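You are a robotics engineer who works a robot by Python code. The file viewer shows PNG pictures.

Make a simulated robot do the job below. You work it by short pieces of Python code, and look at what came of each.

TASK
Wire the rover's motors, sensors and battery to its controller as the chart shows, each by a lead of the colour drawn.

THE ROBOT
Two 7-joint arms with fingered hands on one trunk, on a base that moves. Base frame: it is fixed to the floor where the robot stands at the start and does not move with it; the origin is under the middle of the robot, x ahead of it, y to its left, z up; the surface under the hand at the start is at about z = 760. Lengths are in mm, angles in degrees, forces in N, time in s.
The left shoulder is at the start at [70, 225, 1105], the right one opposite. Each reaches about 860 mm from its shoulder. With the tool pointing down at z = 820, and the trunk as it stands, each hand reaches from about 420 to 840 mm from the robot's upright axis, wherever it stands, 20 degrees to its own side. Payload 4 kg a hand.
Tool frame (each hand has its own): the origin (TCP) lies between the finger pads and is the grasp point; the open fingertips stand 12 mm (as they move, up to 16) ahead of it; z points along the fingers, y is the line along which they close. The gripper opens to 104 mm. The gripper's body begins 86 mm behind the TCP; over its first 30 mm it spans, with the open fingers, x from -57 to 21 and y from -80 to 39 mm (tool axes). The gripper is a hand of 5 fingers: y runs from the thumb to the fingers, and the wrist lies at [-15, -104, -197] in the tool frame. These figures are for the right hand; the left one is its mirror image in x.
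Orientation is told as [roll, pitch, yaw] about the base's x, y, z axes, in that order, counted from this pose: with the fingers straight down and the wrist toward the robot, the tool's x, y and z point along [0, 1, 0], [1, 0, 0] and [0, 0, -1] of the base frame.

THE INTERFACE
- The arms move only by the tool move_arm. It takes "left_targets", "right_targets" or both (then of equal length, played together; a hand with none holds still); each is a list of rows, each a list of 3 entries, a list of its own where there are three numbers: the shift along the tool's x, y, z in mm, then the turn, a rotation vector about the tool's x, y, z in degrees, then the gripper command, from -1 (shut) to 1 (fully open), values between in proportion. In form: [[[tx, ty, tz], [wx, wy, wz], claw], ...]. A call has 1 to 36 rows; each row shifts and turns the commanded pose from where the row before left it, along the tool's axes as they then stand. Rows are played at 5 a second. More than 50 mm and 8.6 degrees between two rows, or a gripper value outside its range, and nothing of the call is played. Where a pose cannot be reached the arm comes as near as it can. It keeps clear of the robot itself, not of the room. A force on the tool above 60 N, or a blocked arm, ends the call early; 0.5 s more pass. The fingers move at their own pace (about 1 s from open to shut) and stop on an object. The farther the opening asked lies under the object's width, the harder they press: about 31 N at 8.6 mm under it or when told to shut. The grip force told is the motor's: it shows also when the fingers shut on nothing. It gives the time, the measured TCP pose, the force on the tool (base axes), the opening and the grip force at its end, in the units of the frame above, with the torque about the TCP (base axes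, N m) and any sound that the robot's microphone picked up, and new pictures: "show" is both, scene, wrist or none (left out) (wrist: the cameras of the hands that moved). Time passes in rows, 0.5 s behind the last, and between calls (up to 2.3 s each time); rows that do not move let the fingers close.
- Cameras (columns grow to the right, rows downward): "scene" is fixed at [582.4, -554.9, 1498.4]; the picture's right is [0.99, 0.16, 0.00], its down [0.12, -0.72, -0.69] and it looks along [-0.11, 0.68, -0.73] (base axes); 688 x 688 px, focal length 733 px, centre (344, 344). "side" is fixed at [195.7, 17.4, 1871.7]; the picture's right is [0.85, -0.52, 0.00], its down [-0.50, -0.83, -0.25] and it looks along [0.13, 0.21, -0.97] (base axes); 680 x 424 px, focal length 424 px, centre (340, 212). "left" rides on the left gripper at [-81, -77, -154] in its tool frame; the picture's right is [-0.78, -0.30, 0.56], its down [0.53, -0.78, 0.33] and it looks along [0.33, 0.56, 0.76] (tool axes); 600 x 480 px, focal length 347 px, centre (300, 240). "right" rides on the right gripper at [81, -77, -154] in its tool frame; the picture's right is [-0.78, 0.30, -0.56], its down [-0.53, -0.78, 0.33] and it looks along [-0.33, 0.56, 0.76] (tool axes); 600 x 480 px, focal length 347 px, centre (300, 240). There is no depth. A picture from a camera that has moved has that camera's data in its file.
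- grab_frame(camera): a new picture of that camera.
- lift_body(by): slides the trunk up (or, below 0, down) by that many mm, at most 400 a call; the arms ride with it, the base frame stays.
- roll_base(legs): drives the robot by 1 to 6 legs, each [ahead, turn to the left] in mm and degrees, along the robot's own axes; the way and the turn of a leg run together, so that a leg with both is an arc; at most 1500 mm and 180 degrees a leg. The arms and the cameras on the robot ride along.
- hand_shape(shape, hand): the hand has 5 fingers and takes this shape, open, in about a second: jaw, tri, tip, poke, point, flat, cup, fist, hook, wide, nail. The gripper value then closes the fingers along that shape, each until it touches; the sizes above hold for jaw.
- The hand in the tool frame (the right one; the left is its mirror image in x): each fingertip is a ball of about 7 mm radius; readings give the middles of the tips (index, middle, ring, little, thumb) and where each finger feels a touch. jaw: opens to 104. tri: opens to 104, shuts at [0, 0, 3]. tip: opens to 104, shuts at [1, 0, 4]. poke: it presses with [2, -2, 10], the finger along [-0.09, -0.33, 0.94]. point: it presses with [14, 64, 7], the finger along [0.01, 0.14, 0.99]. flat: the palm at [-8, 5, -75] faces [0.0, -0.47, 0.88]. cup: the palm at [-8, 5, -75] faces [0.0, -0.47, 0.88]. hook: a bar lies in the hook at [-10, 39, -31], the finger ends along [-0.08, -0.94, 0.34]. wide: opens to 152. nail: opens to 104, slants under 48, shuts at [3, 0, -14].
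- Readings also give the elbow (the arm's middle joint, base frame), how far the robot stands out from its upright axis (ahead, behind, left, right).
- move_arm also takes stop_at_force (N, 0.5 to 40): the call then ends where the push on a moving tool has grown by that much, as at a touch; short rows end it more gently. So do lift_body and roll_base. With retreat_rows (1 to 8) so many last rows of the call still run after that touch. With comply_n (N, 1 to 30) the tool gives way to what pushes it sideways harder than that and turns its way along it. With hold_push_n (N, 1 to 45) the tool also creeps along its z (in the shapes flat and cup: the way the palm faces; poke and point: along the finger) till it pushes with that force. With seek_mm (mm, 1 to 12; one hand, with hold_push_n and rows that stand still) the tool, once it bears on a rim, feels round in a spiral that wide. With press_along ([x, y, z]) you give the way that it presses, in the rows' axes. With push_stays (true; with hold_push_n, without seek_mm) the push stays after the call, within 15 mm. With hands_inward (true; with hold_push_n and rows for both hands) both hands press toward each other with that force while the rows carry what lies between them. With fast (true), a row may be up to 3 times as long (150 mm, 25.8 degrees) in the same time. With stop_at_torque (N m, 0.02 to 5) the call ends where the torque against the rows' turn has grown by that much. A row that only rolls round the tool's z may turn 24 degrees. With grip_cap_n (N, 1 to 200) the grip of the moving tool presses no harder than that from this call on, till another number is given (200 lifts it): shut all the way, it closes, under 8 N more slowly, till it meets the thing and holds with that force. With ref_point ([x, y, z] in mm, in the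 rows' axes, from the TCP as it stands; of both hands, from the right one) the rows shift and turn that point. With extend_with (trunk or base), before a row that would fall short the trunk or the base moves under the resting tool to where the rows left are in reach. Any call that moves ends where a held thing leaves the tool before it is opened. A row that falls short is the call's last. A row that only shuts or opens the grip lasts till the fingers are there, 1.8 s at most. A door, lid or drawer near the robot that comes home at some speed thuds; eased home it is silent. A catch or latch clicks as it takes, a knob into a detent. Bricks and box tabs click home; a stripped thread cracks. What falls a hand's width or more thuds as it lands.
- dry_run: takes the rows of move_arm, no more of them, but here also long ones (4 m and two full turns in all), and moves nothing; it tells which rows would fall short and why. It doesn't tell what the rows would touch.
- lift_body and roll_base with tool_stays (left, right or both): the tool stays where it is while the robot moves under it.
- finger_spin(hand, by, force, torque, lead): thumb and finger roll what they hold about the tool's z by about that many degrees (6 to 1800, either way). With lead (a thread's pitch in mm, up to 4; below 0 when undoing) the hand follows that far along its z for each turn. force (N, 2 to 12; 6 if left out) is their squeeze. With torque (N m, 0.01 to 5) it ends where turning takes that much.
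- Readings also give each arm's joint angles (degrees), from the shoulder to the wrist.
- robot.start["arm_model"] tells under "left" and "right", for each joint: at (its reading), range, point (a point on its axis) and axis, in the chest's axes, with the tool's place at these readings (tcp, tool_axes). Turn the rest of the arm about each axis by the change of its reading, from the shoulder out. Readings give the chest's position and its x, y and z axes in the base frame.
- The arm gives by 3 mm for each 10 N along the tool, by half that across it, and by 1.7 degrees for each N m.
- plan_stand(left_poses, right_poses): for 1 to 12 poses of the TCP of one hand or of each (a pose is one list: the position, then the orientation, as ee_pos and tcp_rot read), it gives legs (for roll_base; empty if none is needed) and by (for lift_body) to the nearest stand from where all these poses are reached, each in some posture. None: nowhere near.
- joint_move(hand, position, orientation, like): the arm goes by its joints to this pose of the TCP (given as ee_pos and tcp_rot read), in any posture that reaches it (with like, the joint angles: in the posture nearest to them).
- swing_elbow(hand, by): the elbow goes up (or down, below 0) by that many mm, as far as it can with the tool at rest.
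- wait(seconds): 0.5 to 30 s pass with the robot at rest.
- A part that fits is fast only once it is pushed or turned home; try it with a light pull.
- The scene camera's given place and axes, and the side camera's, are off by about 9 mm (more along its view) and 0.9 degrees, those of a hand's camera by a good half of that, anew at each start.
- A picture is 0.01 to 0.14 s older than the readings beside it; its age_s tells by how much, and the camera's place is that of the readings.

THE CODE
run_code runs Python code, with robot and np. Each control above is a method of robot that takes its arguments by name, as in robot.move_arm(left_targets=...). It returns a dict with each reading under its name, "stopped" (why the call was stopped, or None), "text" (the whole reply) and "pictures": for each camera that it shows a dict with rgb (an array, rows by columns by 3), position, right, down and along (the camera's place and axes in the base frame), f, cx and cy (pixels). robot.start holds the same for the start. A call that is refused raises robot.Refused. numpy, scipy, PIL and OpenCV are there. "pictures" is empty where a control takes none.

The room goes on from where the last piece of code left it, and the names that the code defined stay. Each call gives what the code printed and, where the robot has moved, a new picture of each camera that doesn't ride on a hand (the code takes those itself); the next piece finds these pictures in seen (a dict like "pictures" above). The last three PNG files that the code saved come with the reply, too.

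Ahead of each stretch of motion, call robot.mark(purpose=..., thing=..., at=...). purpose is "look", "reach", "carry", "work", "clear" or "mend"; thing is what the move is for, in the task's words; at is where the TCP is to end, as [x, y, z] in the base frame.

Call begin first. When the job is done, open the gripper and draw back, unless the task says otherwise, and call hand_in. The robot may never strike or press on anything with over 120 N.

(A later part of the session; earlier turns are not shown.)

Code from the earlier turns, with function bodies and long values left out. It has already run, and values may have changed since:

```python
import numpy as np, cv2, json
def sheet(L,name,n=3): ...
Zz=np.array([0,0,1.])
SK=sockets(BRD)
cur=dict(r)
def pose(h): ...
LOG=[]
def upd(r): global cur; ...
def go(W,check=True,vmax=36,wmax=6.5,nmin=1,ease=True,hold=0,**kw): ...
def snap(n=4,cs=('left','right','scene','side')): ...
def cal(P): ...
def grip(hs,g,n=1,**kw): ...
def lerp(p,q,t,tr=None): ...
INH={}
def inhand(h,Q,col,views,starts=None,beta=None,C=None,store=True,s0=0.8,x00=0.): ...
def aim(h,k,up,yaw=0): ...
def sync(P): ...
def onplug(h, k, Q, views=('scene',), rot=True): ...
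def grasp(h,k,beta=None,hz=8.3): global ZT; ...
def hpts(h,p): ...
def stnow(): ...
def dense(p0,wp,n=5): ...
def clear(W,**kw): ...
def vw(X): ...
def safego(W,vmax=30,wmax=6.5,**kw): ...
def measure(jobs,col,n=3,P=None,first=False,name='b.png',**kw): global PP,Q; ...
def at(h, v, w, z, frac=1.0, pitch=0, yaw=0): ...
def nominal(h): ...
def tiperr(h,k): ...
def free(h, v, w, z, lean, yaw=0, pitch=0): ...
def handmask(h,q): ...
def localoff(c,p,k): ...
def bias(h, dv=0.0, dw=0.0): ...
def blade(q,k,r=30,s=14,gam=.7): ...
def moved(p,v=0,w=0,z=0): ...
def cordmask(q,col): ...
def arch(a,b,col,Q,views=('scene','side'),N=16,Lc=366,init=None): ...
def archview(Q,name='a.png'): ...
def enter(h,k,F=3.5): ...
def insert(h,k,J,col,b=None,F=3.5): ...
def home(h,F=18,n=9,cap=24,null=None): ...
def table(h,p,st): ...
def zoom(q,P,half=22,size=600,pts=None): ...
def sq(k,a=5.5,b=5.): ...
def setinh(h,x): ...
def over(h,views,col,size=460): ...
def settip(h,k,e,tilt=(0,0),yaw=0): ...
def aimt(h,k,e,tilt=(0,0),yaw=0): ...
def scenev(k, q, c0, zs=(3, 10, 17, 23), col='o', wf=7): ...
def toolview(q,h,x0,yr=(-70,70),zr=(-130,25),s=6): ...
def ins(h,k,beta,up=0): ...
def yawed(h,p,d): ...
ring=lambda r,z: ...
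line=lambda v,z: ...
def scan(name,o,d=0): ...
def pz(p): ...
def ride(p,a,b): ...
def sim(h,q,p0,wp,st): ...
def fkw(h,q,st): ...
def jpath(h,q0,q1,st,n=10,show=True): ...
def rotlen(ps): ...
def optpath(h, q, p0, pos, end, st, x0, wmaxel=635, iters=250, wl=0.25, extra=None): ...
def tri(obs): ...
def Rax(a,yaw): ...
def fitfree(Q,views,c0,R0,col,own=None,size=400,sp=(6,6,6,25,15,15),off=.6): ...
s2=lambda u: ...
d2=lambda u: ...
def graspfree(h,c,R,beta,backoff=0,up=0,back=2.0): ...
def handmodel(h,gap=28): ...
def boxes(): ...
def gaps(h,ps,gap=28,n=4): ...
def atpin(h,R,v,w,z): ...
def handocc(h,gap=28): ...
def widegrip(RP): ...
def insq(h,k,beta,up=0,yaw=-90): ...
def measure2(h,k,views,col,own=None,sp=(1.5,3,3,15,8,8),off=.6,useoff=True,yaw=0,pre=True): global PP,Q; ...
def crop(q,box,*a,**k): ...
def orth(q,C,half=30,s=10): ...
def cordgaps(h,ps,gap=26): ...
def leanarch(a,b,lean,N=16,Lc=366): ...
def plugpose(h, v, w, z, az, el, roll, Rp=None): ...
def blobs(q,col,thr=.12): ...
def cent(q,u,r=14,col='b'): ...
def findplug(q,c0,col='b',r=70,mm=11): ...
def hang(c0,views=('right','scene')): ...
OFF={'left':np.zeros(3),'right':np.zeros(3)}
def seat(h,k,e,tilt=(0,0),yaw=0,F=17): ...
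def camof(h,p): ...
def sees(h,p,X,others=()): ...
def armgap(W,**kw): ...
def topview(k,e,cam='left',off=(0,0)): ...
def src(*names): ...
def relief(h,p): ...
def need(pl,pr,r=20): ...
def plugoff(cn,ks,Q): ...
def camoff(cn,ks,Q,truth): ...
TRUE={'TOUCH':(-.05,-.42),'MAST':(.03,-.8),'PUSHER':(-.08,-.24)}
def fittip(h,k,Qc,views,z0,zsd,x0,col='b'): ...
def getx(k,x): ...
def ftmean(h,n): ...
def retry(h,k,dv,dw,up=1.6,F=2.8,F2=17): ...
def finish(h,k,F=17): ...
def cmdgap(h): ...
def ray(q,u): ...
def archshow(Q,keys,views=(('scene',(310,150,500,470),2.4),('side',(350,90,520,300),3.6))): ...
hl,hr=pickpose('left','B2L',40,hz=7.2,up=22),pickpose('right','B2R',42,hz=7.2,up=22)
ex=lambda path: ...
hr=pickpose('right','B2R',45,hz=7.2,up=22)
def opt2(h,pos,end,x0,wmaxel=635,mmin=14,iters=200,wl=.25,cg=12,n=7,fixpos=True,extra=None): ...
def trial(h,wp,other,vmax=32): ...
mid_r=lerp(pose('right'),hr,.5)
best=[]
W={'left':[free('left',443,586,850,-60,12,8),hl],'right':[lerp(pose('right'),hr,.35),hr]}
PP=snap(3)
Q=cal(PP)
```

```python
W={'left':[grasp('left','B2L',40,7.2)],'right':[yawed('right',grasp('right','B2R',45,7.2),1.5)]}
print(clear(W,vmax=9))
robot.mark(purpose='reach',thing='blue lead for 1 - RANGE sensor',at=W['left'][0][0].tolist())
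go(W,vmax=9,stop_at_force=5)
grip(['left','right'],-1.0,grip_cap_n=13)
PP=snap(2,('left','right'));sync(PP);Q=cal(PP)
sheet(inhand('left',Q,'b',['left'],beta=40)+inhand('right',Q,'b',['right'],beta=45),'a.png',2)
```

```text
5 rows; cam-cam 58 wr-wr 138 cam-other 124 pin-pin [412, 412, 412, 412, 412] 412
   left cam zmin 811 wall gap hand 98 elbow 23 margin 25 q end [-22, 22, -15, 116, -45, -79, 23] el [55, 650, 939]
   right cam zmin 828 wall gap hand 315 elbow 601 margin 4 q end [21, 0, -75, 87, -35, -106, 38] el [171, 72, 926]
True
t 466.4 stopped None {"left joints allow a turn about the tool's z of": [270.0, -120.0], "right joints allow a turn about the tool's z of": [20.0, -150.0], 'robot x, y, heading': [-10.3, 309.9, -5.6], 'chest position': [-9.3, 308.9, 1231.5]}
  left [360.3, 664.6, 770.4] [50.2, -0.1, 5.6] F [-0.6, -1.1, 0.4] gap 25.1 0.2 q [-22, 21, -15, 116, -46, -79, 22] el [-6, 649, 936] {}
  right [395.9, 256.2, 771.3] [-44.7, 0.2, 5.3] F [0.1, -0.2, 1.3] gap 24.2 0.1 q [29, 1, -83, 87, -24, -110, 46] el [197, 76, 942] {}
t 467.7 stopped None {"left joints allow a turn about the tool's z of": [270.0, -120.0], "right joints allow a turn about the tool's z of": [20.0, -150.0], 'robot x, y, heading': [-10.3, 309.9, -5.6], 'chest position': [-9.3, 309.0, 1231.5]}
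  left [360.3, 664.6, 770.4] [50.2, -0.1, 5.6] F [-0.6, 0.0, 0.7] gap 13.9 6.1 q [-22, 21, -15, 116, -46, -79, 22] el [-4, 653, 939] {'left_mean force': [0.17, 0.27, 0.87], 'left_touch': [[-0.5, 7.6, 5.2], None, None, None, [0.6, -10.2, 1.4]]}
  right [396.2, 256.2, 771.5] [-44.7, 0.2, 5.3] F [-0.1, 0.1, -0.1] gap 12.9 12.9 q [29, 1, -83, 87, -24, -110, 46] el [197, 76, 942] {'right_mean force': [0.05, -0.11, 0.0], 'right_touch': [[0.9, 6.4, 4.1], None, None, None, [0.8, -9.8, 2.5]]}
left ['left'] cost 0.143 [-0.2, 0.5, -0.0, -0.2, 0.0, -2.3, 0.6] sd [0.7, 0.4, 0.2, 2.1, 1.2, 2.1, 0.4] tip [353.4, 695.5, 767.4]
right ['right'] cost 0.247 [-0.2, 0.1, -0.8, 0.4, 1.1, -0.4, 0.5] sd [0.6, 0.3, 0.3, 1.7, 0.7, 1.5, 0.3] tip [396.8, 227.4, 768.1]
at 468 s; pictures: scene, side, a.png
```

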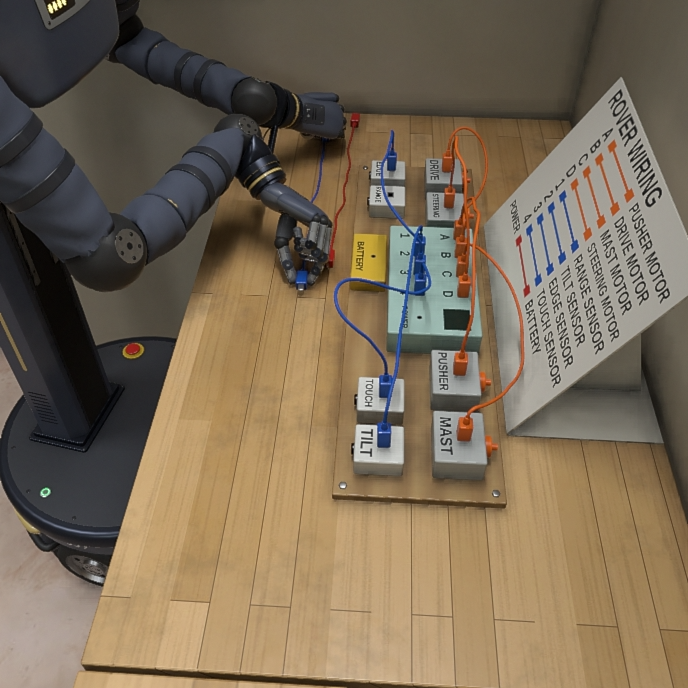

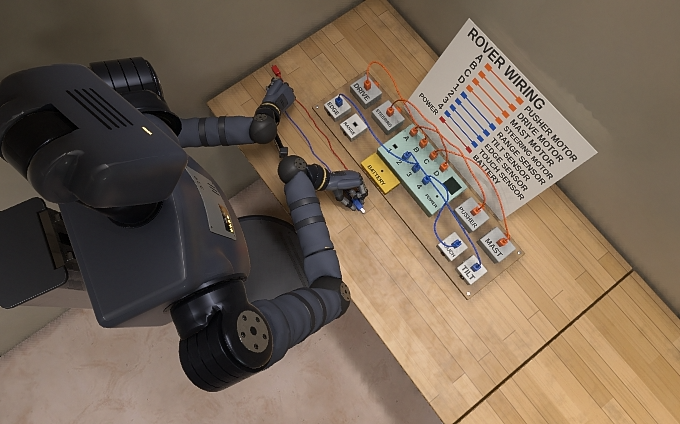

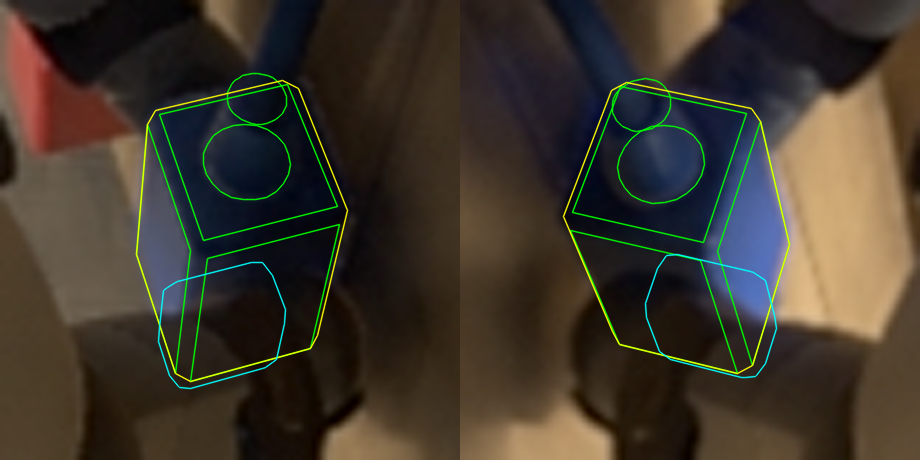

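```python
r=upd(robot.wait(seconds=0.5));print(r['left_finger_force'],r['left_finger_gap'],r['right_finger_force'])
nominal('left');nominal('right');OFF['left']=np.zeros(3);OFF['right']=np.zeros(3)
gl,gr=pose('left'),pose('right')
def carry(pt1,pt2):
    WL=[moved(gl,0,-10,40),at('left',450,545,875,.38,pitch=pt1),at('left',495,420,955,.78,pitch=pt2),at('left',545,305,972),at('left',574,280,905)]
    WR=[moved(gr,0,4,40),at('right',420,215,860,.3),at('right',422,190,890,.7),at('right',425,170,900),at('right',428,172,895)]
    return WL,WR
for pt in[(0,0),(-15,-10),(15,10),(-25,-20)]:
    WL,WR=carry(*pt);print(pt,trial('left',WL,WR,30))
WL,WR=carry(0,0)
a_,b_=dense(gl,WL,3),dense(gr,WR,3);print([need(p,q) for p,q in zip(a_,b_)],need(gl,gr))
print(cordgaps('left',a_,13),cordgaps('right',b_,13))
W={'left':WL,'right':WR};print(clear(W,vmax=30),armgap(W,vmax=30))
```

```text
5.7 13.9 12.8
(0, 0) (650, 5, -11, [9, -11, 3, 111, 17, -75, 21], 90, 21)
(-15, -10) (650, -3, -14, [10, -14, 5, 111, 15, -76, 18], 96, 21)
(15, 10) (654, 0, 1, [10, 1, -6, 111, 21, -71, 34], 96, 21)
(-25, -20) (649, -11, -16, [10, -14, 5, 111, 15, -76, 18], 107, 22)
[363, 358, 354, 332, 311, 294, 272, 256, 246, 234, 225, 220, 212, 207, 205] 368
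{'C-MAST': 111, 's4-TOUCH': 132, 'B-DRIVE': 83, 'A-PUSHER': 54, 'D-STEERING': 13, 's3-EDGE': 24, 's2-TILT': 58} {'C-MAST': 191, 's4-TOUCH': 41, 'B-DRIVE': 185, 'A-PUSHER': 173, 'D-STEERING': 167, 's3-EDGE': 60, 's2-TILT': 101}
21 rows; cam-cam 47 wr-wr 128 cam-other 116 pin-pin [409, 390, 365, 337, 309, 280, 252, 220, 197, 185, 183] 183
   left cam zmin 825 wall gap hand 100 elbow 23 margin 5 q end [9, -11, 3, 111, 17, -75, 21] el [190, 441, 915]
   right cam zmin 844 wall gap hand 313 elbow 601 margin 3 q end [-3, 12, -8, 121, 47, -71, 21] el [36, 8, 908]
True [8, -1, -1, 1, 8, 17, 29, 45, 65, 86, 109, 133, 155, 171, 185, 172, 159, 151, 140, 136, 136]
at 468 s; pictures: scene, side
```

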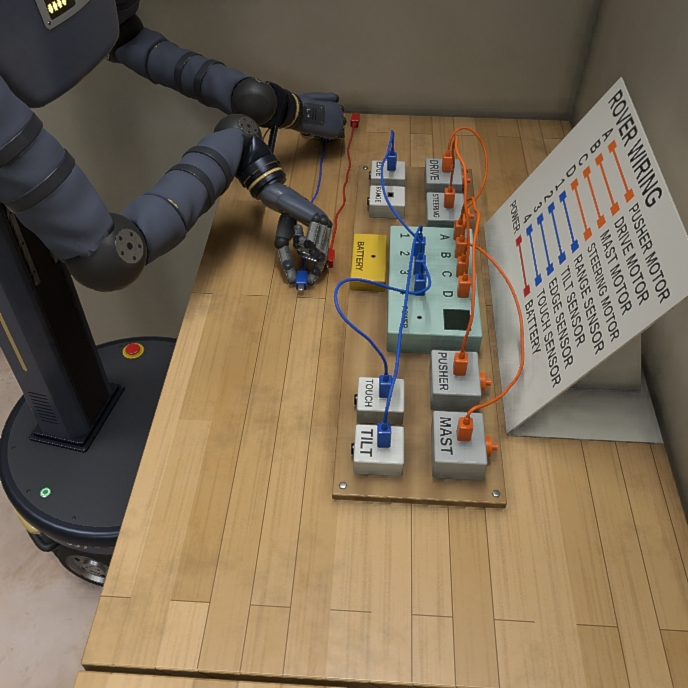

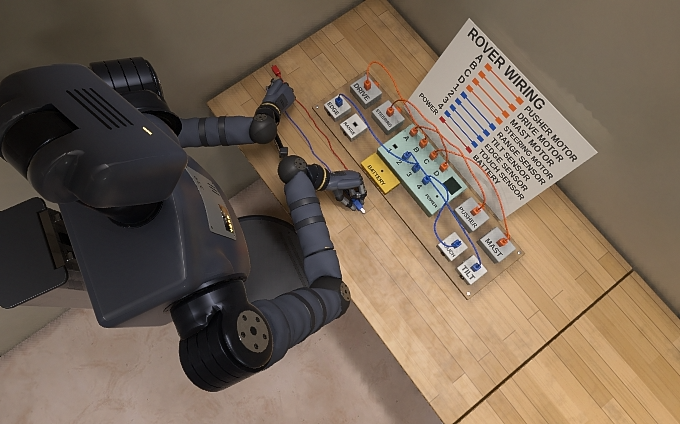

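```python
WL,WR=carry(8,5)
l1=at('left',423,622,808,.06);r1=at('right',419,220,808,.06)
W={'left':[moved(gl,0,-1,12),l1],'right':[moved(gr,0,1,12),r1]}
print(armgap(W,vmax=14))
robot.mark(purpose='carry',thing='blue lead to socket 1 and RANGE sensor',at=aim('left','s1',8)[0].tolist())
r=safego(W,vmax=14,grip_cap_n=13)
```

```text
[12, 11, 11, 11, 11]
5 rows; cam-cam 59 wr-wr 140 cam-other 124 pin-pin [414, 411, 407, 404, 402] 402
   left cam zmin 815 wall gap hand 97 elbow 18 margin 19 q end [-23, 22, -11, 125, -38, -83, 17] el [55, 655, 941]
   right cam zmin 834 wall gap hand 316 elbow 602 margin 6 q end [19, 0, -69, 97, -36, -107, 32] el [160, 71, 921]
t 469.7 stopped None {"left joints allow a turn about the tool's z of": [270.0, -110.0], "right joints allow a turn about the tool's z of": [20.0, -170.0], 'robot x, y, heading': [-10.3, 309.9, -5.6], 'chest position': [-9.7, 309.7, 1231.2]}
  left [364.6, 653.8, 811.7] [44.8, -0.4, 5.5] F [-0.1, -1.0, 0.5] gap 14.0 6.4 q [-22, 22, -12, 125, -39, -84, 18] el [-5, 656, 941] {'left_touch': [[-1.2, 7.4, 4.7], None, None, None, [0.0, -9.8, 2.2]]}
  right [396.2, 260.0, 809.2] [-39.6, 0.0, 5.4] F [0.2, -0.5, 0.8] gap 12.9 13.3 q [30, 3, -80, 97, -21, -113, 44] el [210, 62, 946] {'right_touch': [[0.7, 5.8, 3.9], None, None, None, [0.0, -10.1, 1.3]]}
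at 470 s; pictures: scene, side
```

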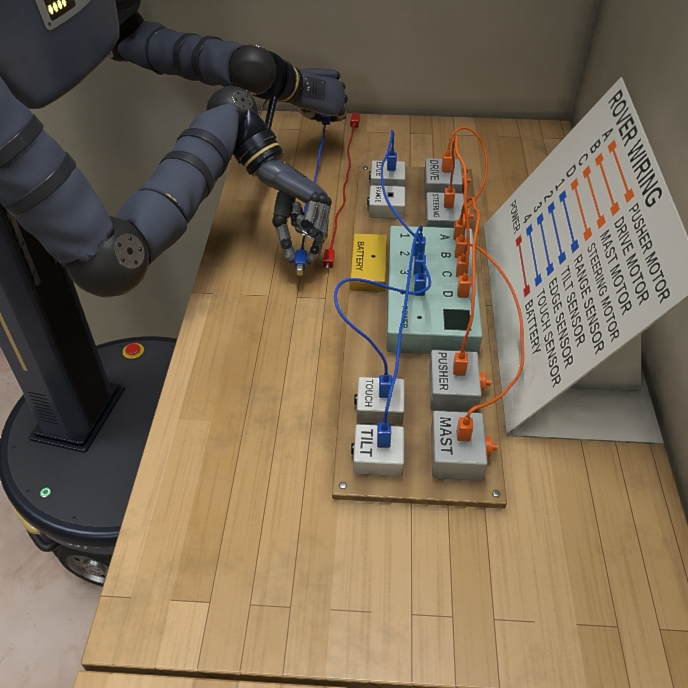

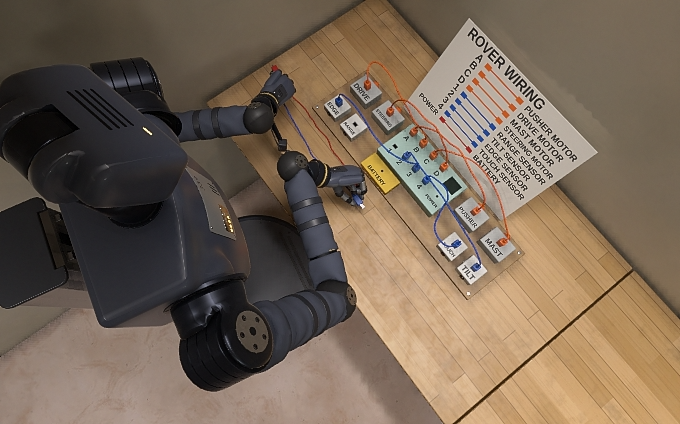

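```python
r=grip(['left'],-1.0,n=2,grip_cap_n=15);print(r['left_fingertips'])
PP=snap(2,('left','right'));sync(PP);Q=cal(PP)
sheet(inhand('left',Q,'b',['left'],beta=40)+[crop(Q['left'],(200,180,420,400),2.1)],'a.png',2)
print([(round(e['t']),e.get('left_finger_force'),e.get('left_finger_gap')) for e in LOG if e.get('left_touch') and 3<e.get('left_finger_force',0)<11][:20],[(round(e['t']),e.get('right_finger_force'),e.get('right_finger_gap')) for e in LOG if e.get('right_touch') and 3<e.get('right_finger_force',0)<11][:20])
```

```text
t 470.3 stopped None {"left joints allow a turn about the tool's z of": [270.0, -110.0], 'robot x, y, heading': [-10.3, 309.9, -5.6], 'chest position': [-9.7, 309.8, 1231.2]}
  left [364.6, 653.9, 811.5] [44.7, -0.4, 5.6] F [-0.4, 1.0, 0.1] gap 11.0 6.7 q [-22, 22, -12, 125, -39, -84, 18] el [-5, 656, 941] {'left_mean force': [-0.1, -0.09, -0.59], 'left_touch': [[-1.0, 6.5, 3.7], None, None, None, [-1.2, -9.8, 3.4]]}
  right [396.2, 260.1, 809.2] [-39.7, 0.0, 5.4] F [0.5, 0.2, 0.0] gap 12.9 12.6 q [30, 3, -80, 97, -21, -113, 44] el [207, 63, 948] {'right_mean force': [-0.59, -0.27, -0.27], 'right_touch': [[1.5, 6.3, 4.1], None, None, None, [0.4, -9.9, 1.9]]}
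[[-2.3, 12.0, 4.6], [8.8, -1.5, -58.7], [24.9, -4.8, -66.1], [36.4, -4.7, -68.8], [-0.2, -15.2, 3.2]]
left ['left'] cost 0.129 [-0.2, 0.4, -0.5, 2.6, -0.1, -1.2, 1.1] sd [0.7, 0.4, 0.3, 1.5, 1.1, 2.1, 0.3] tip [359.1, 682.7, 804.4]
[(468, 6.1, 13.9), (468, 5.7, 13.9), (470, 6.4, 14.0), (470, 6.7, 11.0)] [(153, 6.2, 11.1), (158, 6.6, 13.0), (164, 9.6, 13.1), (165, 6.2, 12.2), (167, 6.1, 12.2), (169, 5.8, 12.2), (171, 5.8, 12.2), (172, 6.2, 12.2), (213, 5.9, 14.0), (222, 6.2, 13.2), (226, 5.8, 13.2), (231, 5.4, 13.2), (236, 5.8, 13.2), (240, 5.6, 13.2), (242, 6.1, 13.2), (244, 5.7, 13.2), (246, 6.0, 13.2), (248, 6.1, 13.2), (250, 5.8, 13.2), (251, 6.3, 13.2)]
at 470 s; pictures: scene, side, a.png
```

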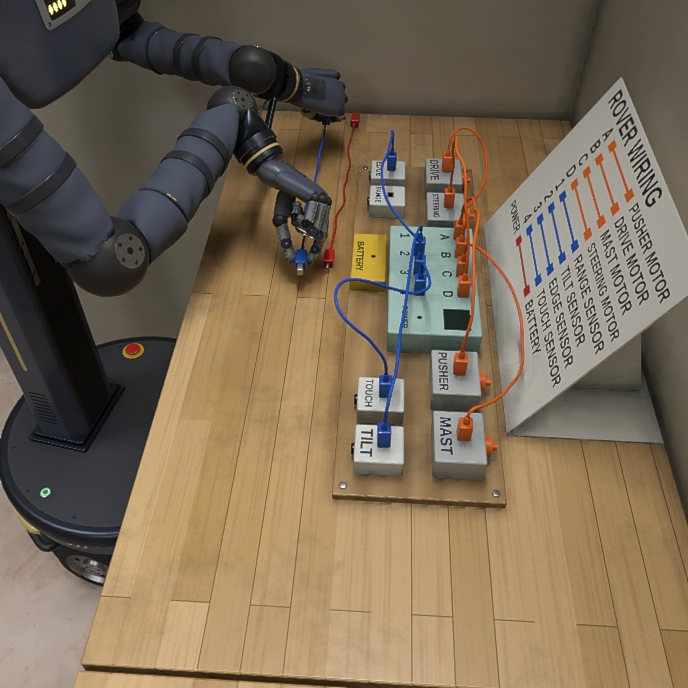

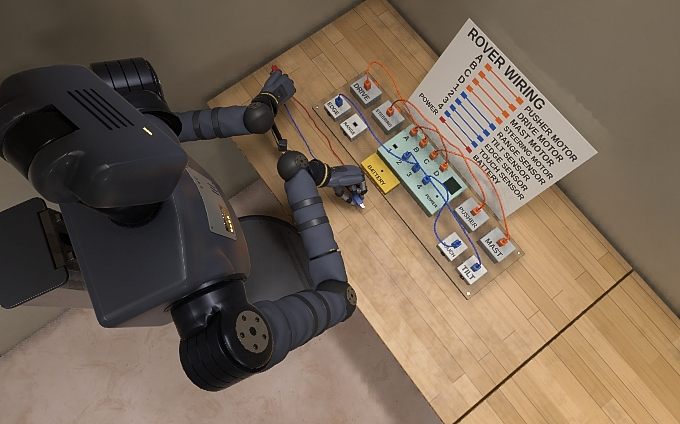

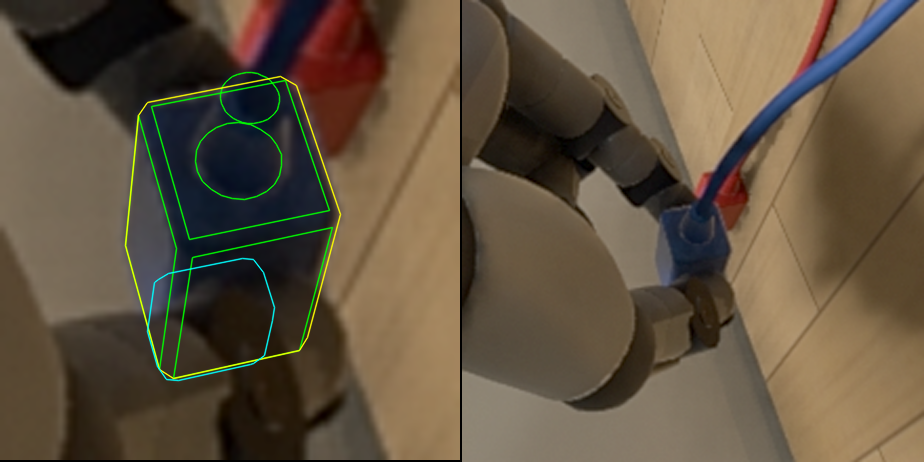

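```python
nominal('left')
WL=[at('left',450,545,875,.34,pitch=6),at('left',495,420,955,.76,pitch=4),at('left',545,305,972),at('left',574,280,905)]
WR=[at('right',421,212,860,.3),at('right',424,188,890,.72),at('right',428,172,900),at('right',430,175,893)]
a_,b_=dense(pose('left'),WL,3),dense(pose('right'),WR,3);print([need(p,q) for p,q in zip(a_,b_)])
print(cordgaps('left',a_,13),cordgaps('right',b_,13))
W={'left':WL,'right':WR};print(armgap(W,vmax=30))
safego(W,vmax=30,hold=1)
PP=snap(3);sync(PP);Q=cal(PP)
L=inhand('left',Q,'b',['left','scene'],[INH['left'][2],np.zeros(6)],beta=40)+inhand('right',Q,'b',['right'],[INH['right'][2]],beta=45)
sheet(L,'b.png',3)
sheet([crop(Q['scene'],(250,60,510,340),2.3),crop(Q['side'],(280,50,480,250),3),crop(Q['left'],(0,0,600,480),1.1),crop(Q['right'],(0,0,600,480),1.1)],'a.png',2)
```

```text
[332, 313, 296, 274, 257, 247, 233, 223, 217, 209, 203, 202]
{'C-MAST': 111, 's4-TOUCH': 132, 'B-DRIVE': 83, 'A-PUSHER': 54, 'D-STEERING': 13, 's3-EDGE': 24, 's2-TILT': 58} {'C-MAST': 190, 's4-TOUCH': 41, 'B-DRIVE': 185, 'A-PUSHER': 171, 'D-STEERING': 167, 's3-EDGE': 60, 's2-TILT': 99}
[8, 12, 17, 25, 36, 51, 70, 91, 114, 137, 160, 173, 185, 169, 156, 148, 137, 133, 133]
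19 rows; cam-cam 56 wr-wr 162 cam-other 130 pin-pin [393, 367, 339, 310, 281, 252, 217, 194, 182, 179] 179
   left cam zmin 881 wall gap hand 106 elbow 19 margin 2 q end [9, -6, -1, 111, 18, -74, 27] el [195, 468, 911]
   right cam zmin 896 wall gap hand 322 elbow 629 margin 4 q end [0, 23, -16, 121, 49, -62, 30] el [40, -50, 925]
t 474.6 stopped None {"left joints allow a turn about the tool's z of": [210.0, -70.0], "right joints allow a turn about the tool's z of": [130.0, -200.0], 'robot x, y, heading': [-10.3, 309.9, -5.6], 'chest position': [-9.6, 309.7, 1231.7]}
  left [545.6, 335.5, 908.0] [-40.1, 0.3, 5.2] F [0.0, 0.2, 0.4] gap 12.4 7.1 q [12, 12, -15, 111, 25, -67, 46] el [174, 586, 920] {'left_touch': [[-0.6, 6.5, 3.8], None, None, None, [0.9, -9.0, 3.3]]}
  right [412.5, 212.5, 895.0] [45.1, 0.0, 5.2] F [0.8, 0.6, 0.3] gap 12.7 13.3 q [6, 37, -29, 120, 50, -49, 42] el [64, -114, 965] {'right_touch': [[1.0, 7.7, 4.7], None, None, None, [0.3, -9.9, 1.7]]}
left ['left', 'scene'] cost 0.405 [-0.6, 0.7, -0.4, 0.5, -1.2, -1.0, 1.0, 1.5, -0.3] sd [0.4, 0.2, 0.1, 0.9, 0.4, 0.7, 0.2] tip [542.0, 332.8, 877.7]
left ['left', 'scene'] cost 0.410 [-0.5, 0.7, -0.4, 0.4, -1.1, -1.1, 0.9, 1.2, -0.3] sd [0.4, 0.2, 0.1, 0.8, 0.4, 0.8, 0.2] tip [541.9, 332.9, 877.7]
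right ['right'] cost 0.276 [-0.1, -0.7, -1.8, -1.6, 1.6, 3.7, 0.9] sd [0.5, 0.2, 0.2, 1.1, 0.5, 0.9, 0.1] tip [412.6, 216.7, 865.9]
at 475 s; pictures: scene, side, b.png, a.png
```

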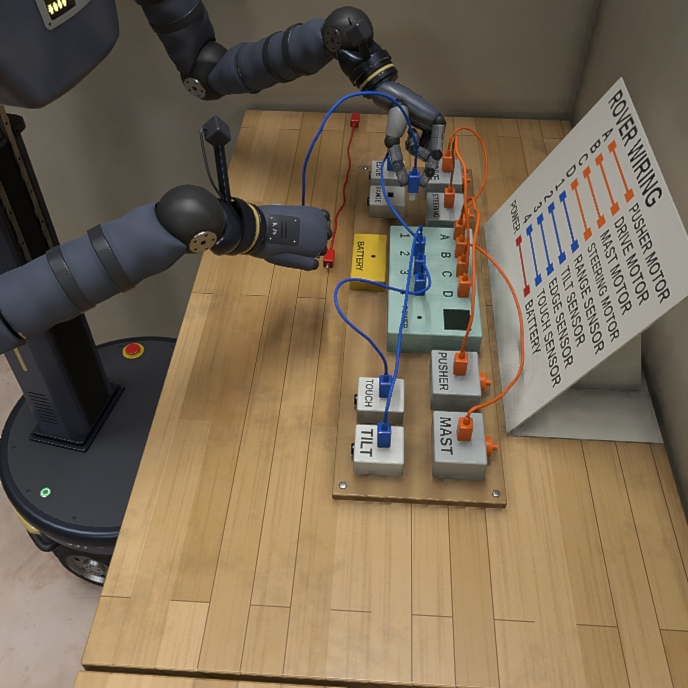

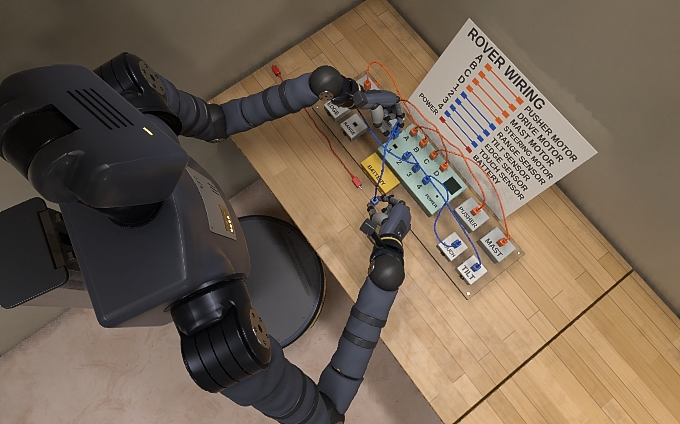

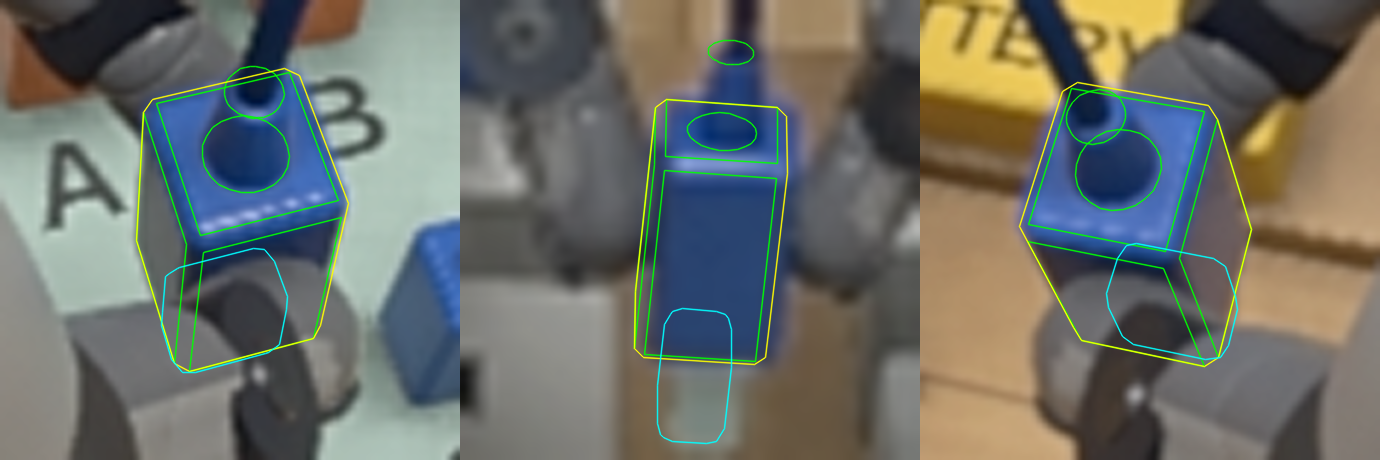

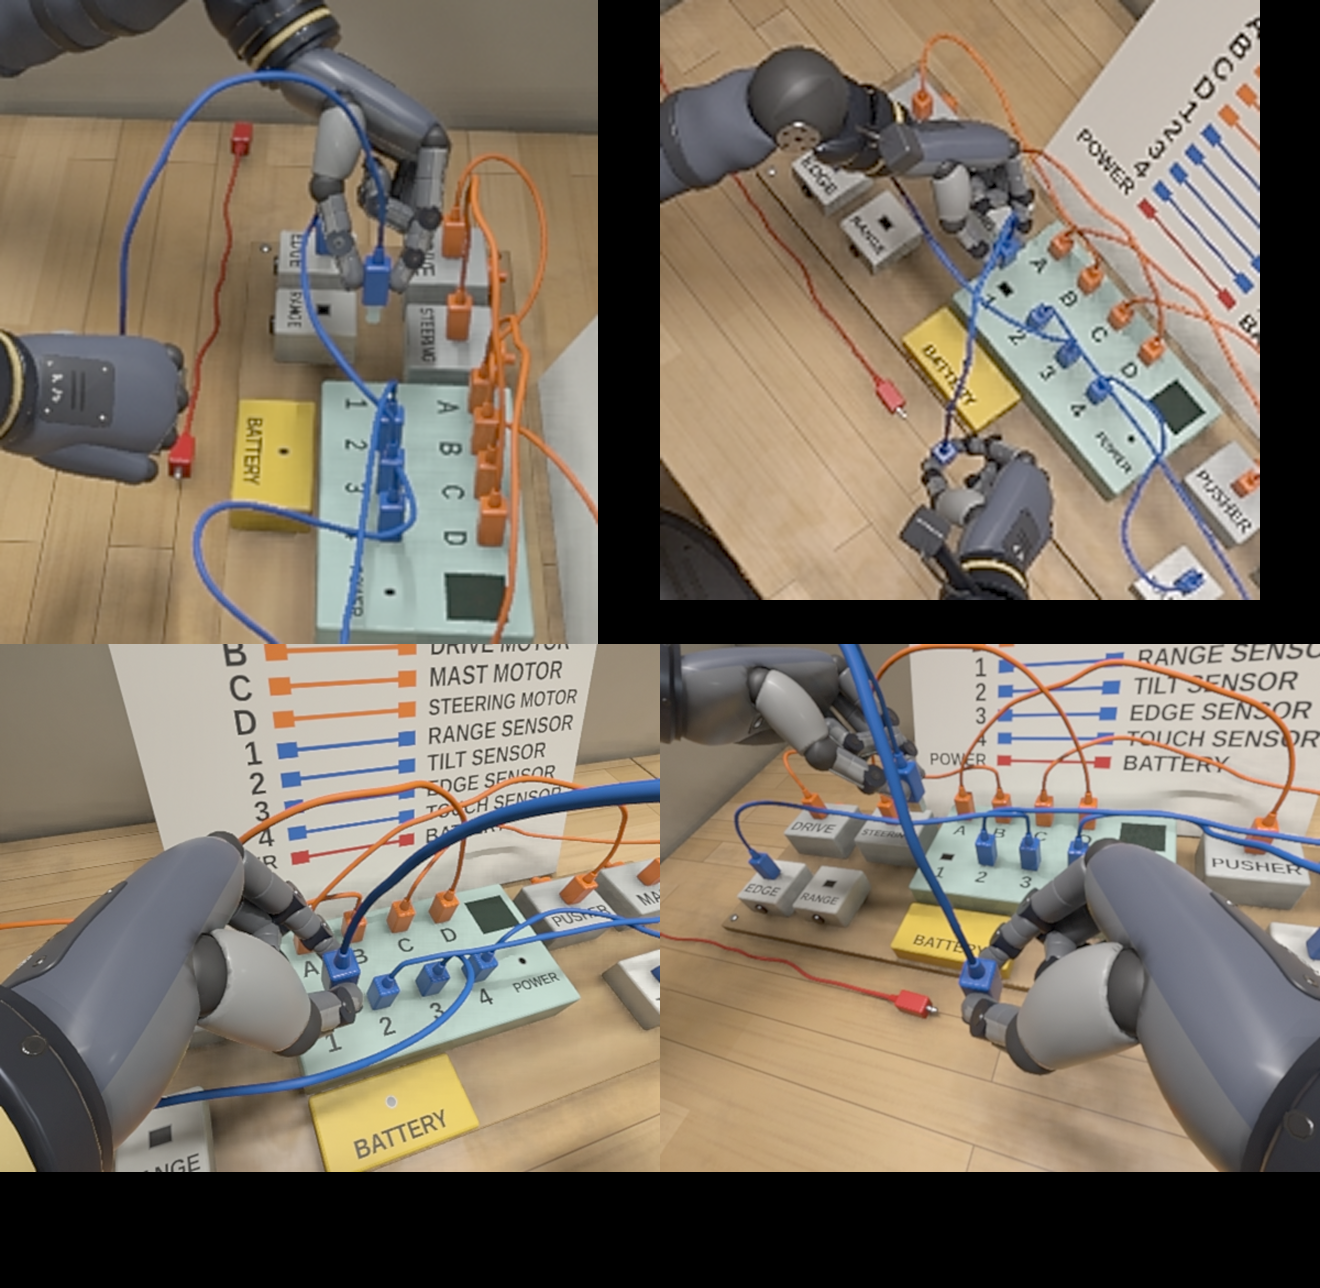

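```python
WL=[moved(aim('left','s1',28),-3,0,0),aim('left','s1',7)]
print(gaps('left',dense(pose('left'),WL,3),13),cordgaps('left',dense(pose('left'),WL,3),13))
go({'left':WL},vmax=10,stop_at_force=4,hold=1)
J={'left':('s1',['left','right'])}
measure(J,'b')
L=plugoff('left',['s2','s3','B'],Q)+plugoff('right',['s2','s3','A'],Q)
sheet([blade(Q['right'],'s1',r=24,s=13),blade(Q['scene'],'s1',r=22,s=14)],'a.png',2)
```

```text
[('relief STEERING', 22), ('relief A', 23), ('plug STEERING', 25), ('plug A', 25)] {'C-MAST': 89, 's4-TOUCH': 120, 'B-DRIVE': 53, 'A-PUSHER': 27, 'D-STEERING': 3, 's3-EDGE': 4, 's2-TILT': 37}
t 477.7 stopped None {"left joints allow a turn about the tool's z of": [40.0, -50.0], 'robot x, y, heading': [-10.3, 309.9, -5.6], 'chest position': [-9.7, 309.6, 1231.7]}
  left [561.9, 334.5, 850.2] [-38.6, -1.1, 5.9] F [0.9, -0.2, -0.7] gap 12.2 6.8 q [11, 11, -16, 101, 22, -56, 42] el [167, 579, 915] {'left_touch': [[-0.6, 7.0, 4.1], None, None, None, [-0.7, -9.6, 3.8]]}
  right [412.5, 212.4, 895.0] [45.1, 0.0, 5.2] F [-0.1, 1.1, 0.3] gap 11.5 13.3 q [6, 37, -29, 120, 50, -49, 42] el [64, -114, 965] {'right_touch': [[1.8, 7.3, 4.6], None, None, None, [0.9, -8.8, 3.4]]}
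left sees ['POWER'] offset [-0.5   0.59 -0.2 ] res 0.45
no sockets seen
left ['left', 'right'] cost 0.371 [-0.8, 0.4, 0.0, 2.1, -1.8, -1.5, 1.0, 0.3, -1.0] sd [0.4, 0.2, 0.1, 0.9, 0.5, 0.7, 0.1] tip [561.0, 331.2, 819.4]
left s1 tip v,w,z [ 1.56 -0.97  7.71] tilt v,w [-0.4 -0.4] yaw -1.4
left s2 appears at v,w [-0.23 -0.95]
left s3 appears at v,w [-0.44 -0.19]
left B appears at v,w [-0.43  0.13]
right s2 appears at v,w [-0.26 -1.86]
right s3 appears at v,w [-0.54 -0.51]
right A appears at v,w [ 0.02 -1.63]
at 478 s; pictures: scene, side, b.png, a.png
```

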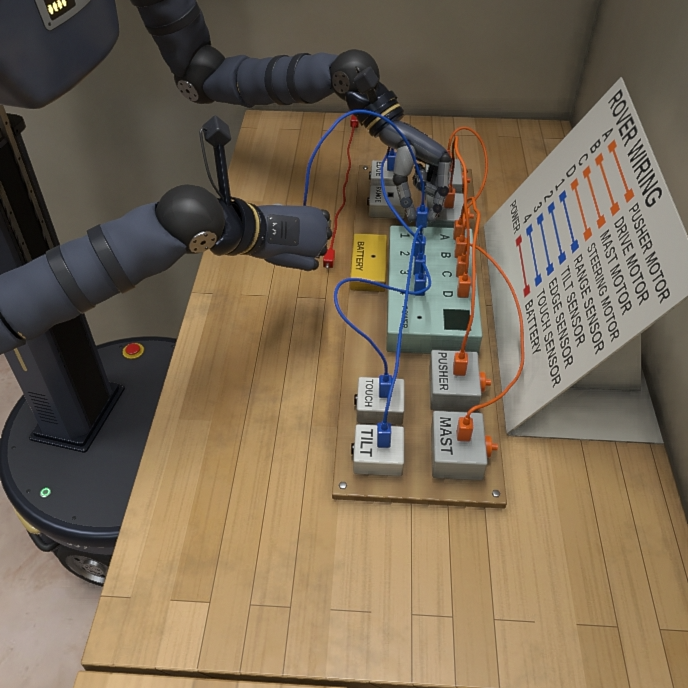

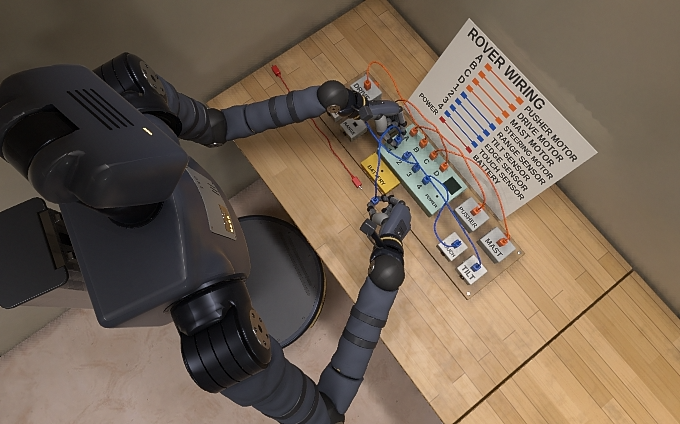

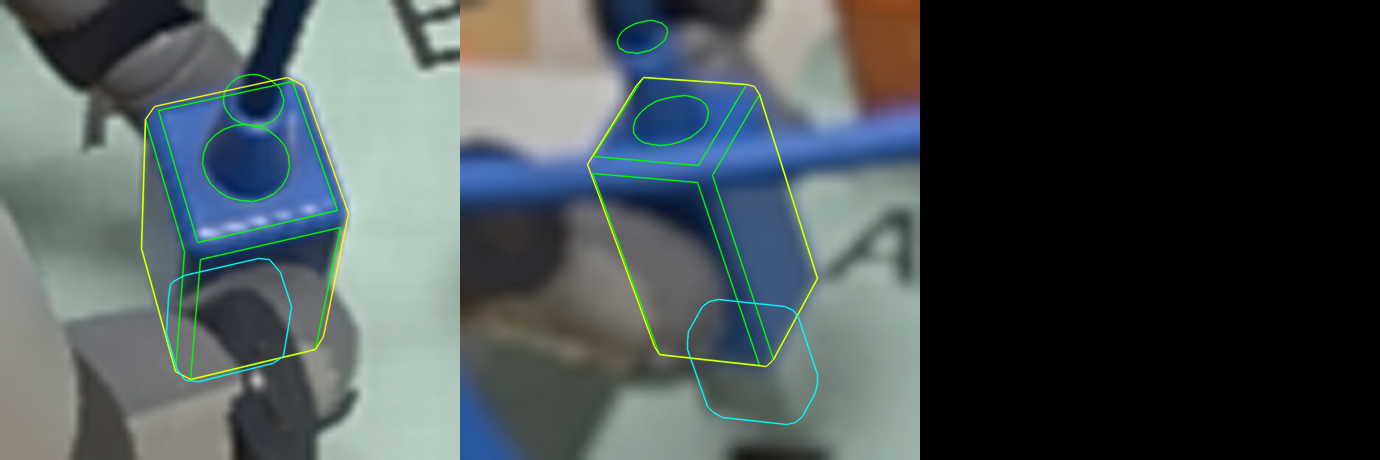

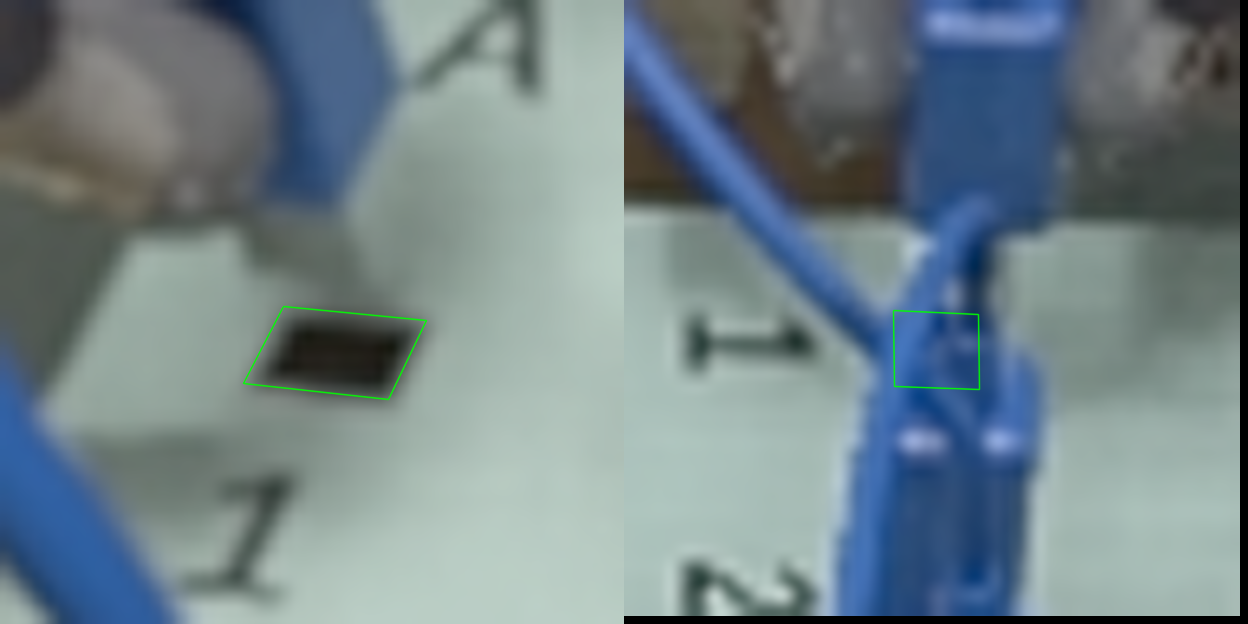

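```python
go({'left':[aimt('left','s1',(-0.2,-0.2,2.6))]},vmax=5,stop_at_force=3,hold=1,check=False)
J={'left':('s1',['left','right','scene'])}
measure(J,'b',n=4)
L=plugoff('left',['s2','s3','B'],Q)+plugoff('scene',['s2','s3','A'],Q)
sheet([blade(Q['right'],'s1',r=24,s=13),blade(Q['scene'],'s1',r=22,s=14)],'a.png',2)
print(scenev('s1',Q['scene'],SK['s1']+Zz*(12.5+tiperr('left','s1')[2]),zs=(12,17,21,24),col='b'))
```

```text
t 478.7 stopped None {"left joints allow a turn about the tool's z of": [40.0, -50.0], 'robot x, y, heading': [-10.3, 309.9, -5.6], 'chest position': [-8.9, 310.2, 1231.8]}
  left [560.1, 334.5, 845.2] [-38.6, -1.5, 7.2] F [0.6, -0.5, -0.4] gap 12.2 7.1 q [10, 13, -19, 102, 21, -54, 46] el [165, 590, 917] {'left_touch': [[0.2, 7.2, 4.4], None, None, None, [-1.0, -8.9, 3.6]]}
  right [412.3, 212.3, 895.0] [45.1, 0.0, 5.2] F [0.1, 0.4, -1.1] gap 11.5 12.4 q [6, 37, -29, 120, 50, -49, 42] el [66, -116, 964] {'right_touch': [[2.1, 7.0, 4.3], None, None, None, [0.9, -8.8, 3.0]]}
no sockets seen
no sockets seen
left ['left', 'right', 'scene'] cost 0.388 [-1.0, 0.3, -0.0, 1.4, -2.7, 0.6, 0.9, 1.0, -1.4, 0.7, 0.0] sd [0.3, 0.2, 0.1, 0.7, 0.5, 0.6, 0.1] tip [560.1, 332.4, 814.2]
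left s1 tip v,w,z [0.76 0.36 2.53] tilt v,w [ 2.2 -1.2] yaw 0.4
left s2 appears at v,w [-0.77 -0.04]
left s3 appears at v,w [-1.24  1.4 ]
left B appears at v,w [-1.48  1.15]
scene s2 appears at v,w [-0.21 -0.83]
scene s3 appears at v,w [0.08 0.1 ]
scene A appears at v,w [ 0.05 -0.6 ]
[(np.float64(0.45), np.float64(15.2)), (np.float64(0.45), np.float64(16.4)), (np.float64(0.33), np.float64(16.2)), (np.float64(0.06), np.float64(16.2))]
at 479 s; pictures: scene, side, b.png, a.png
```

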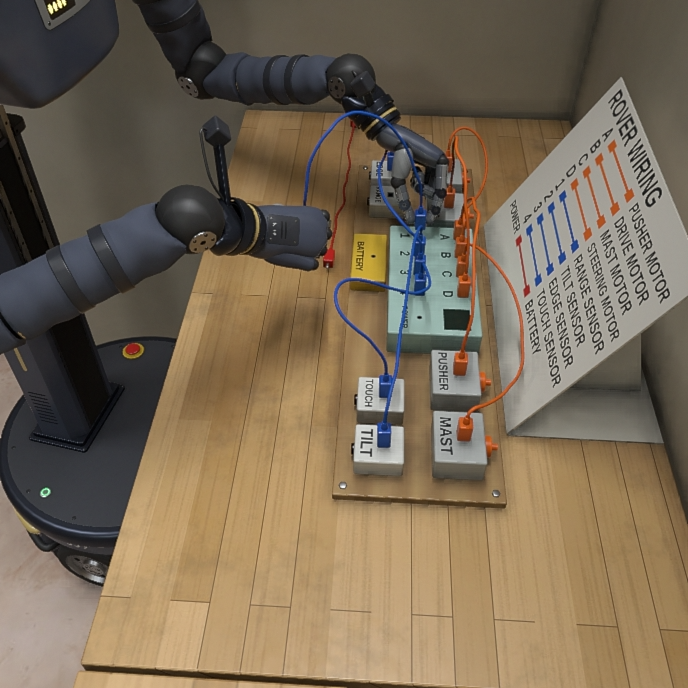

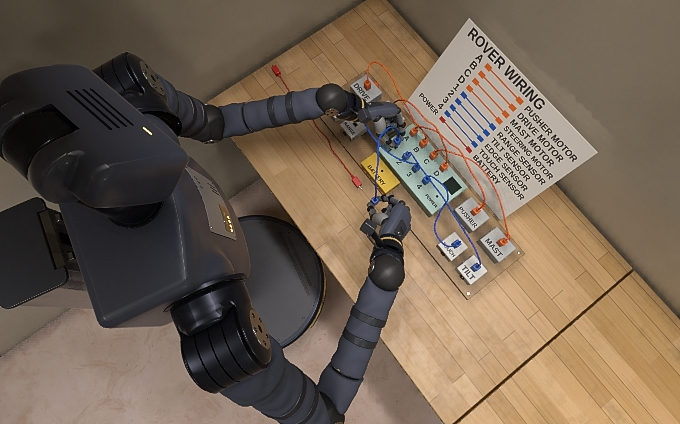

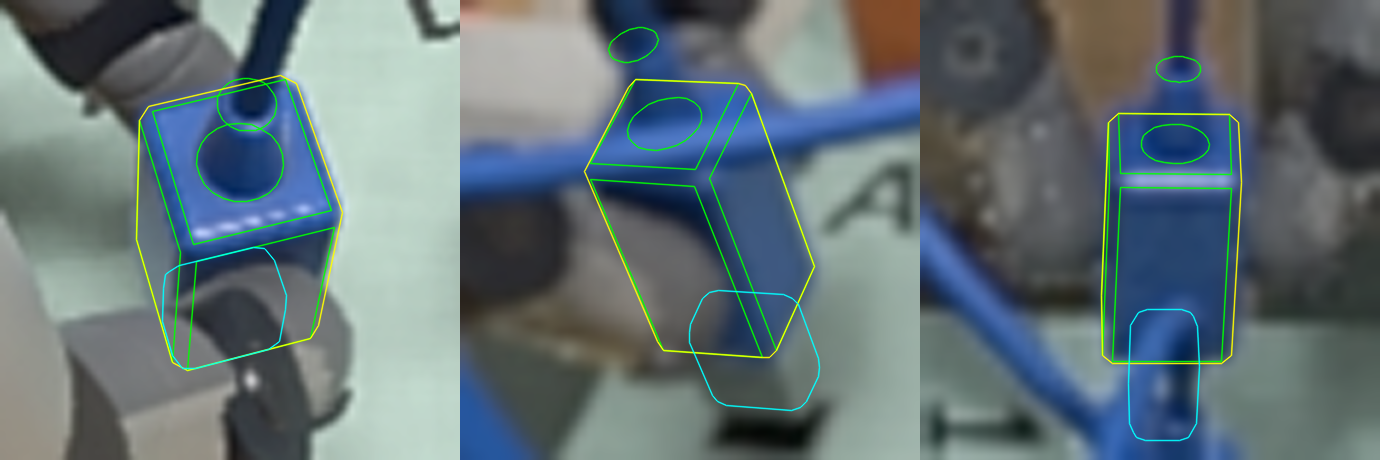

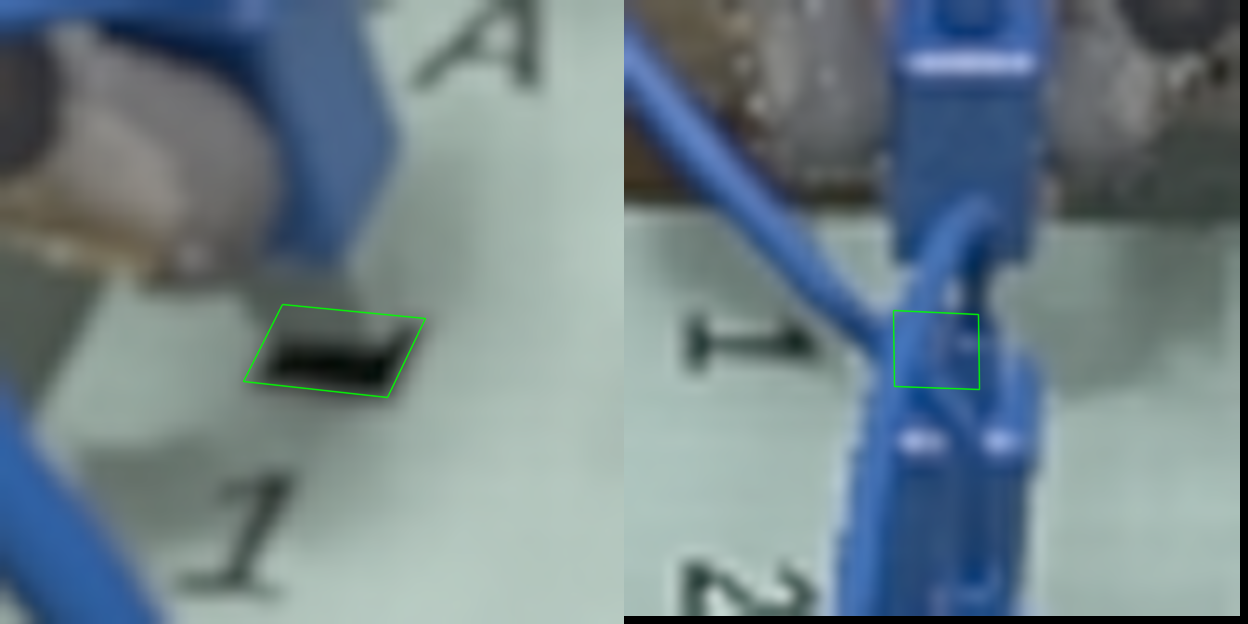

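```python
Q=cal(PP)
TRUE.update({'s2':(-.2,-.8),'s3':(.05,0),'A':(.05,-.6),'B':(0,0),'C':(-.1,-.3),'s4':(0,0)})
Qc=dict(Q)
for cn,ks in(('left',['s2','s3','B','C']),('right',['s2','s3','A','B'])):
    d=camoff(cn,ks,Q,TRUE);Qc[cn]=dict(Q[cn]);Qc[cn]['position']=Q[cn]['position']-d
sync(PP)
x,L=fittip('left','s1',Qc,['left','right','scene'],2.5,1.5,np.array([1,0,2.5,0,0,0]))
x1,L1=fittip('left','s1',Qc,['left','scene'],2.5,1.5,np.array([1,0,2.5,0,0,0]))
x2,L2=fittip('left','s1',Qc,['left','right'],2.5,1.5,np.array([1,0,2.5,0,0,0]))
sheet(L+[blade(Qc['right'],'s1',r=17,s=13)],'a.png',4)
```

```text
left offset [-1.18  1.24  0.24] [0.12 0.1  0.19]
right offset [ 0.14 -0.42 -0.57] [0.38 0.2  0.37]
['left', 'right', 'scene'] tip [ 1.41 -0.17  3.46] tilt,yaw [ 1.7 -0.4 -0. ] infl 0.73 sd [0.3 0.2 0.2 0.5 0.4 0.7 0.1] centre [ 0.65  0.03 29.45]
['left', 'scene'] tip [ 1.93 -0.47  3.25] tilt,yaw [ 2.8 -0.9  0.5] infl 0.86 sd [0.4 0.3 0.2 0.6 0.5 0.7 0.1] centre [ 0.68 -0.06 29.21]
['left', 'right'] tip [ 1.19 -0.34  3.93] tilt,yaw [ 1.7 -0.8 -0.3] infl 0.7 sd [0.4 0.2 0.2 0.7 0.4 0.8 0.1] centre [4.200e-01 2.000e-02 2.991e+01]
at 479 s; pictures: a.png
```

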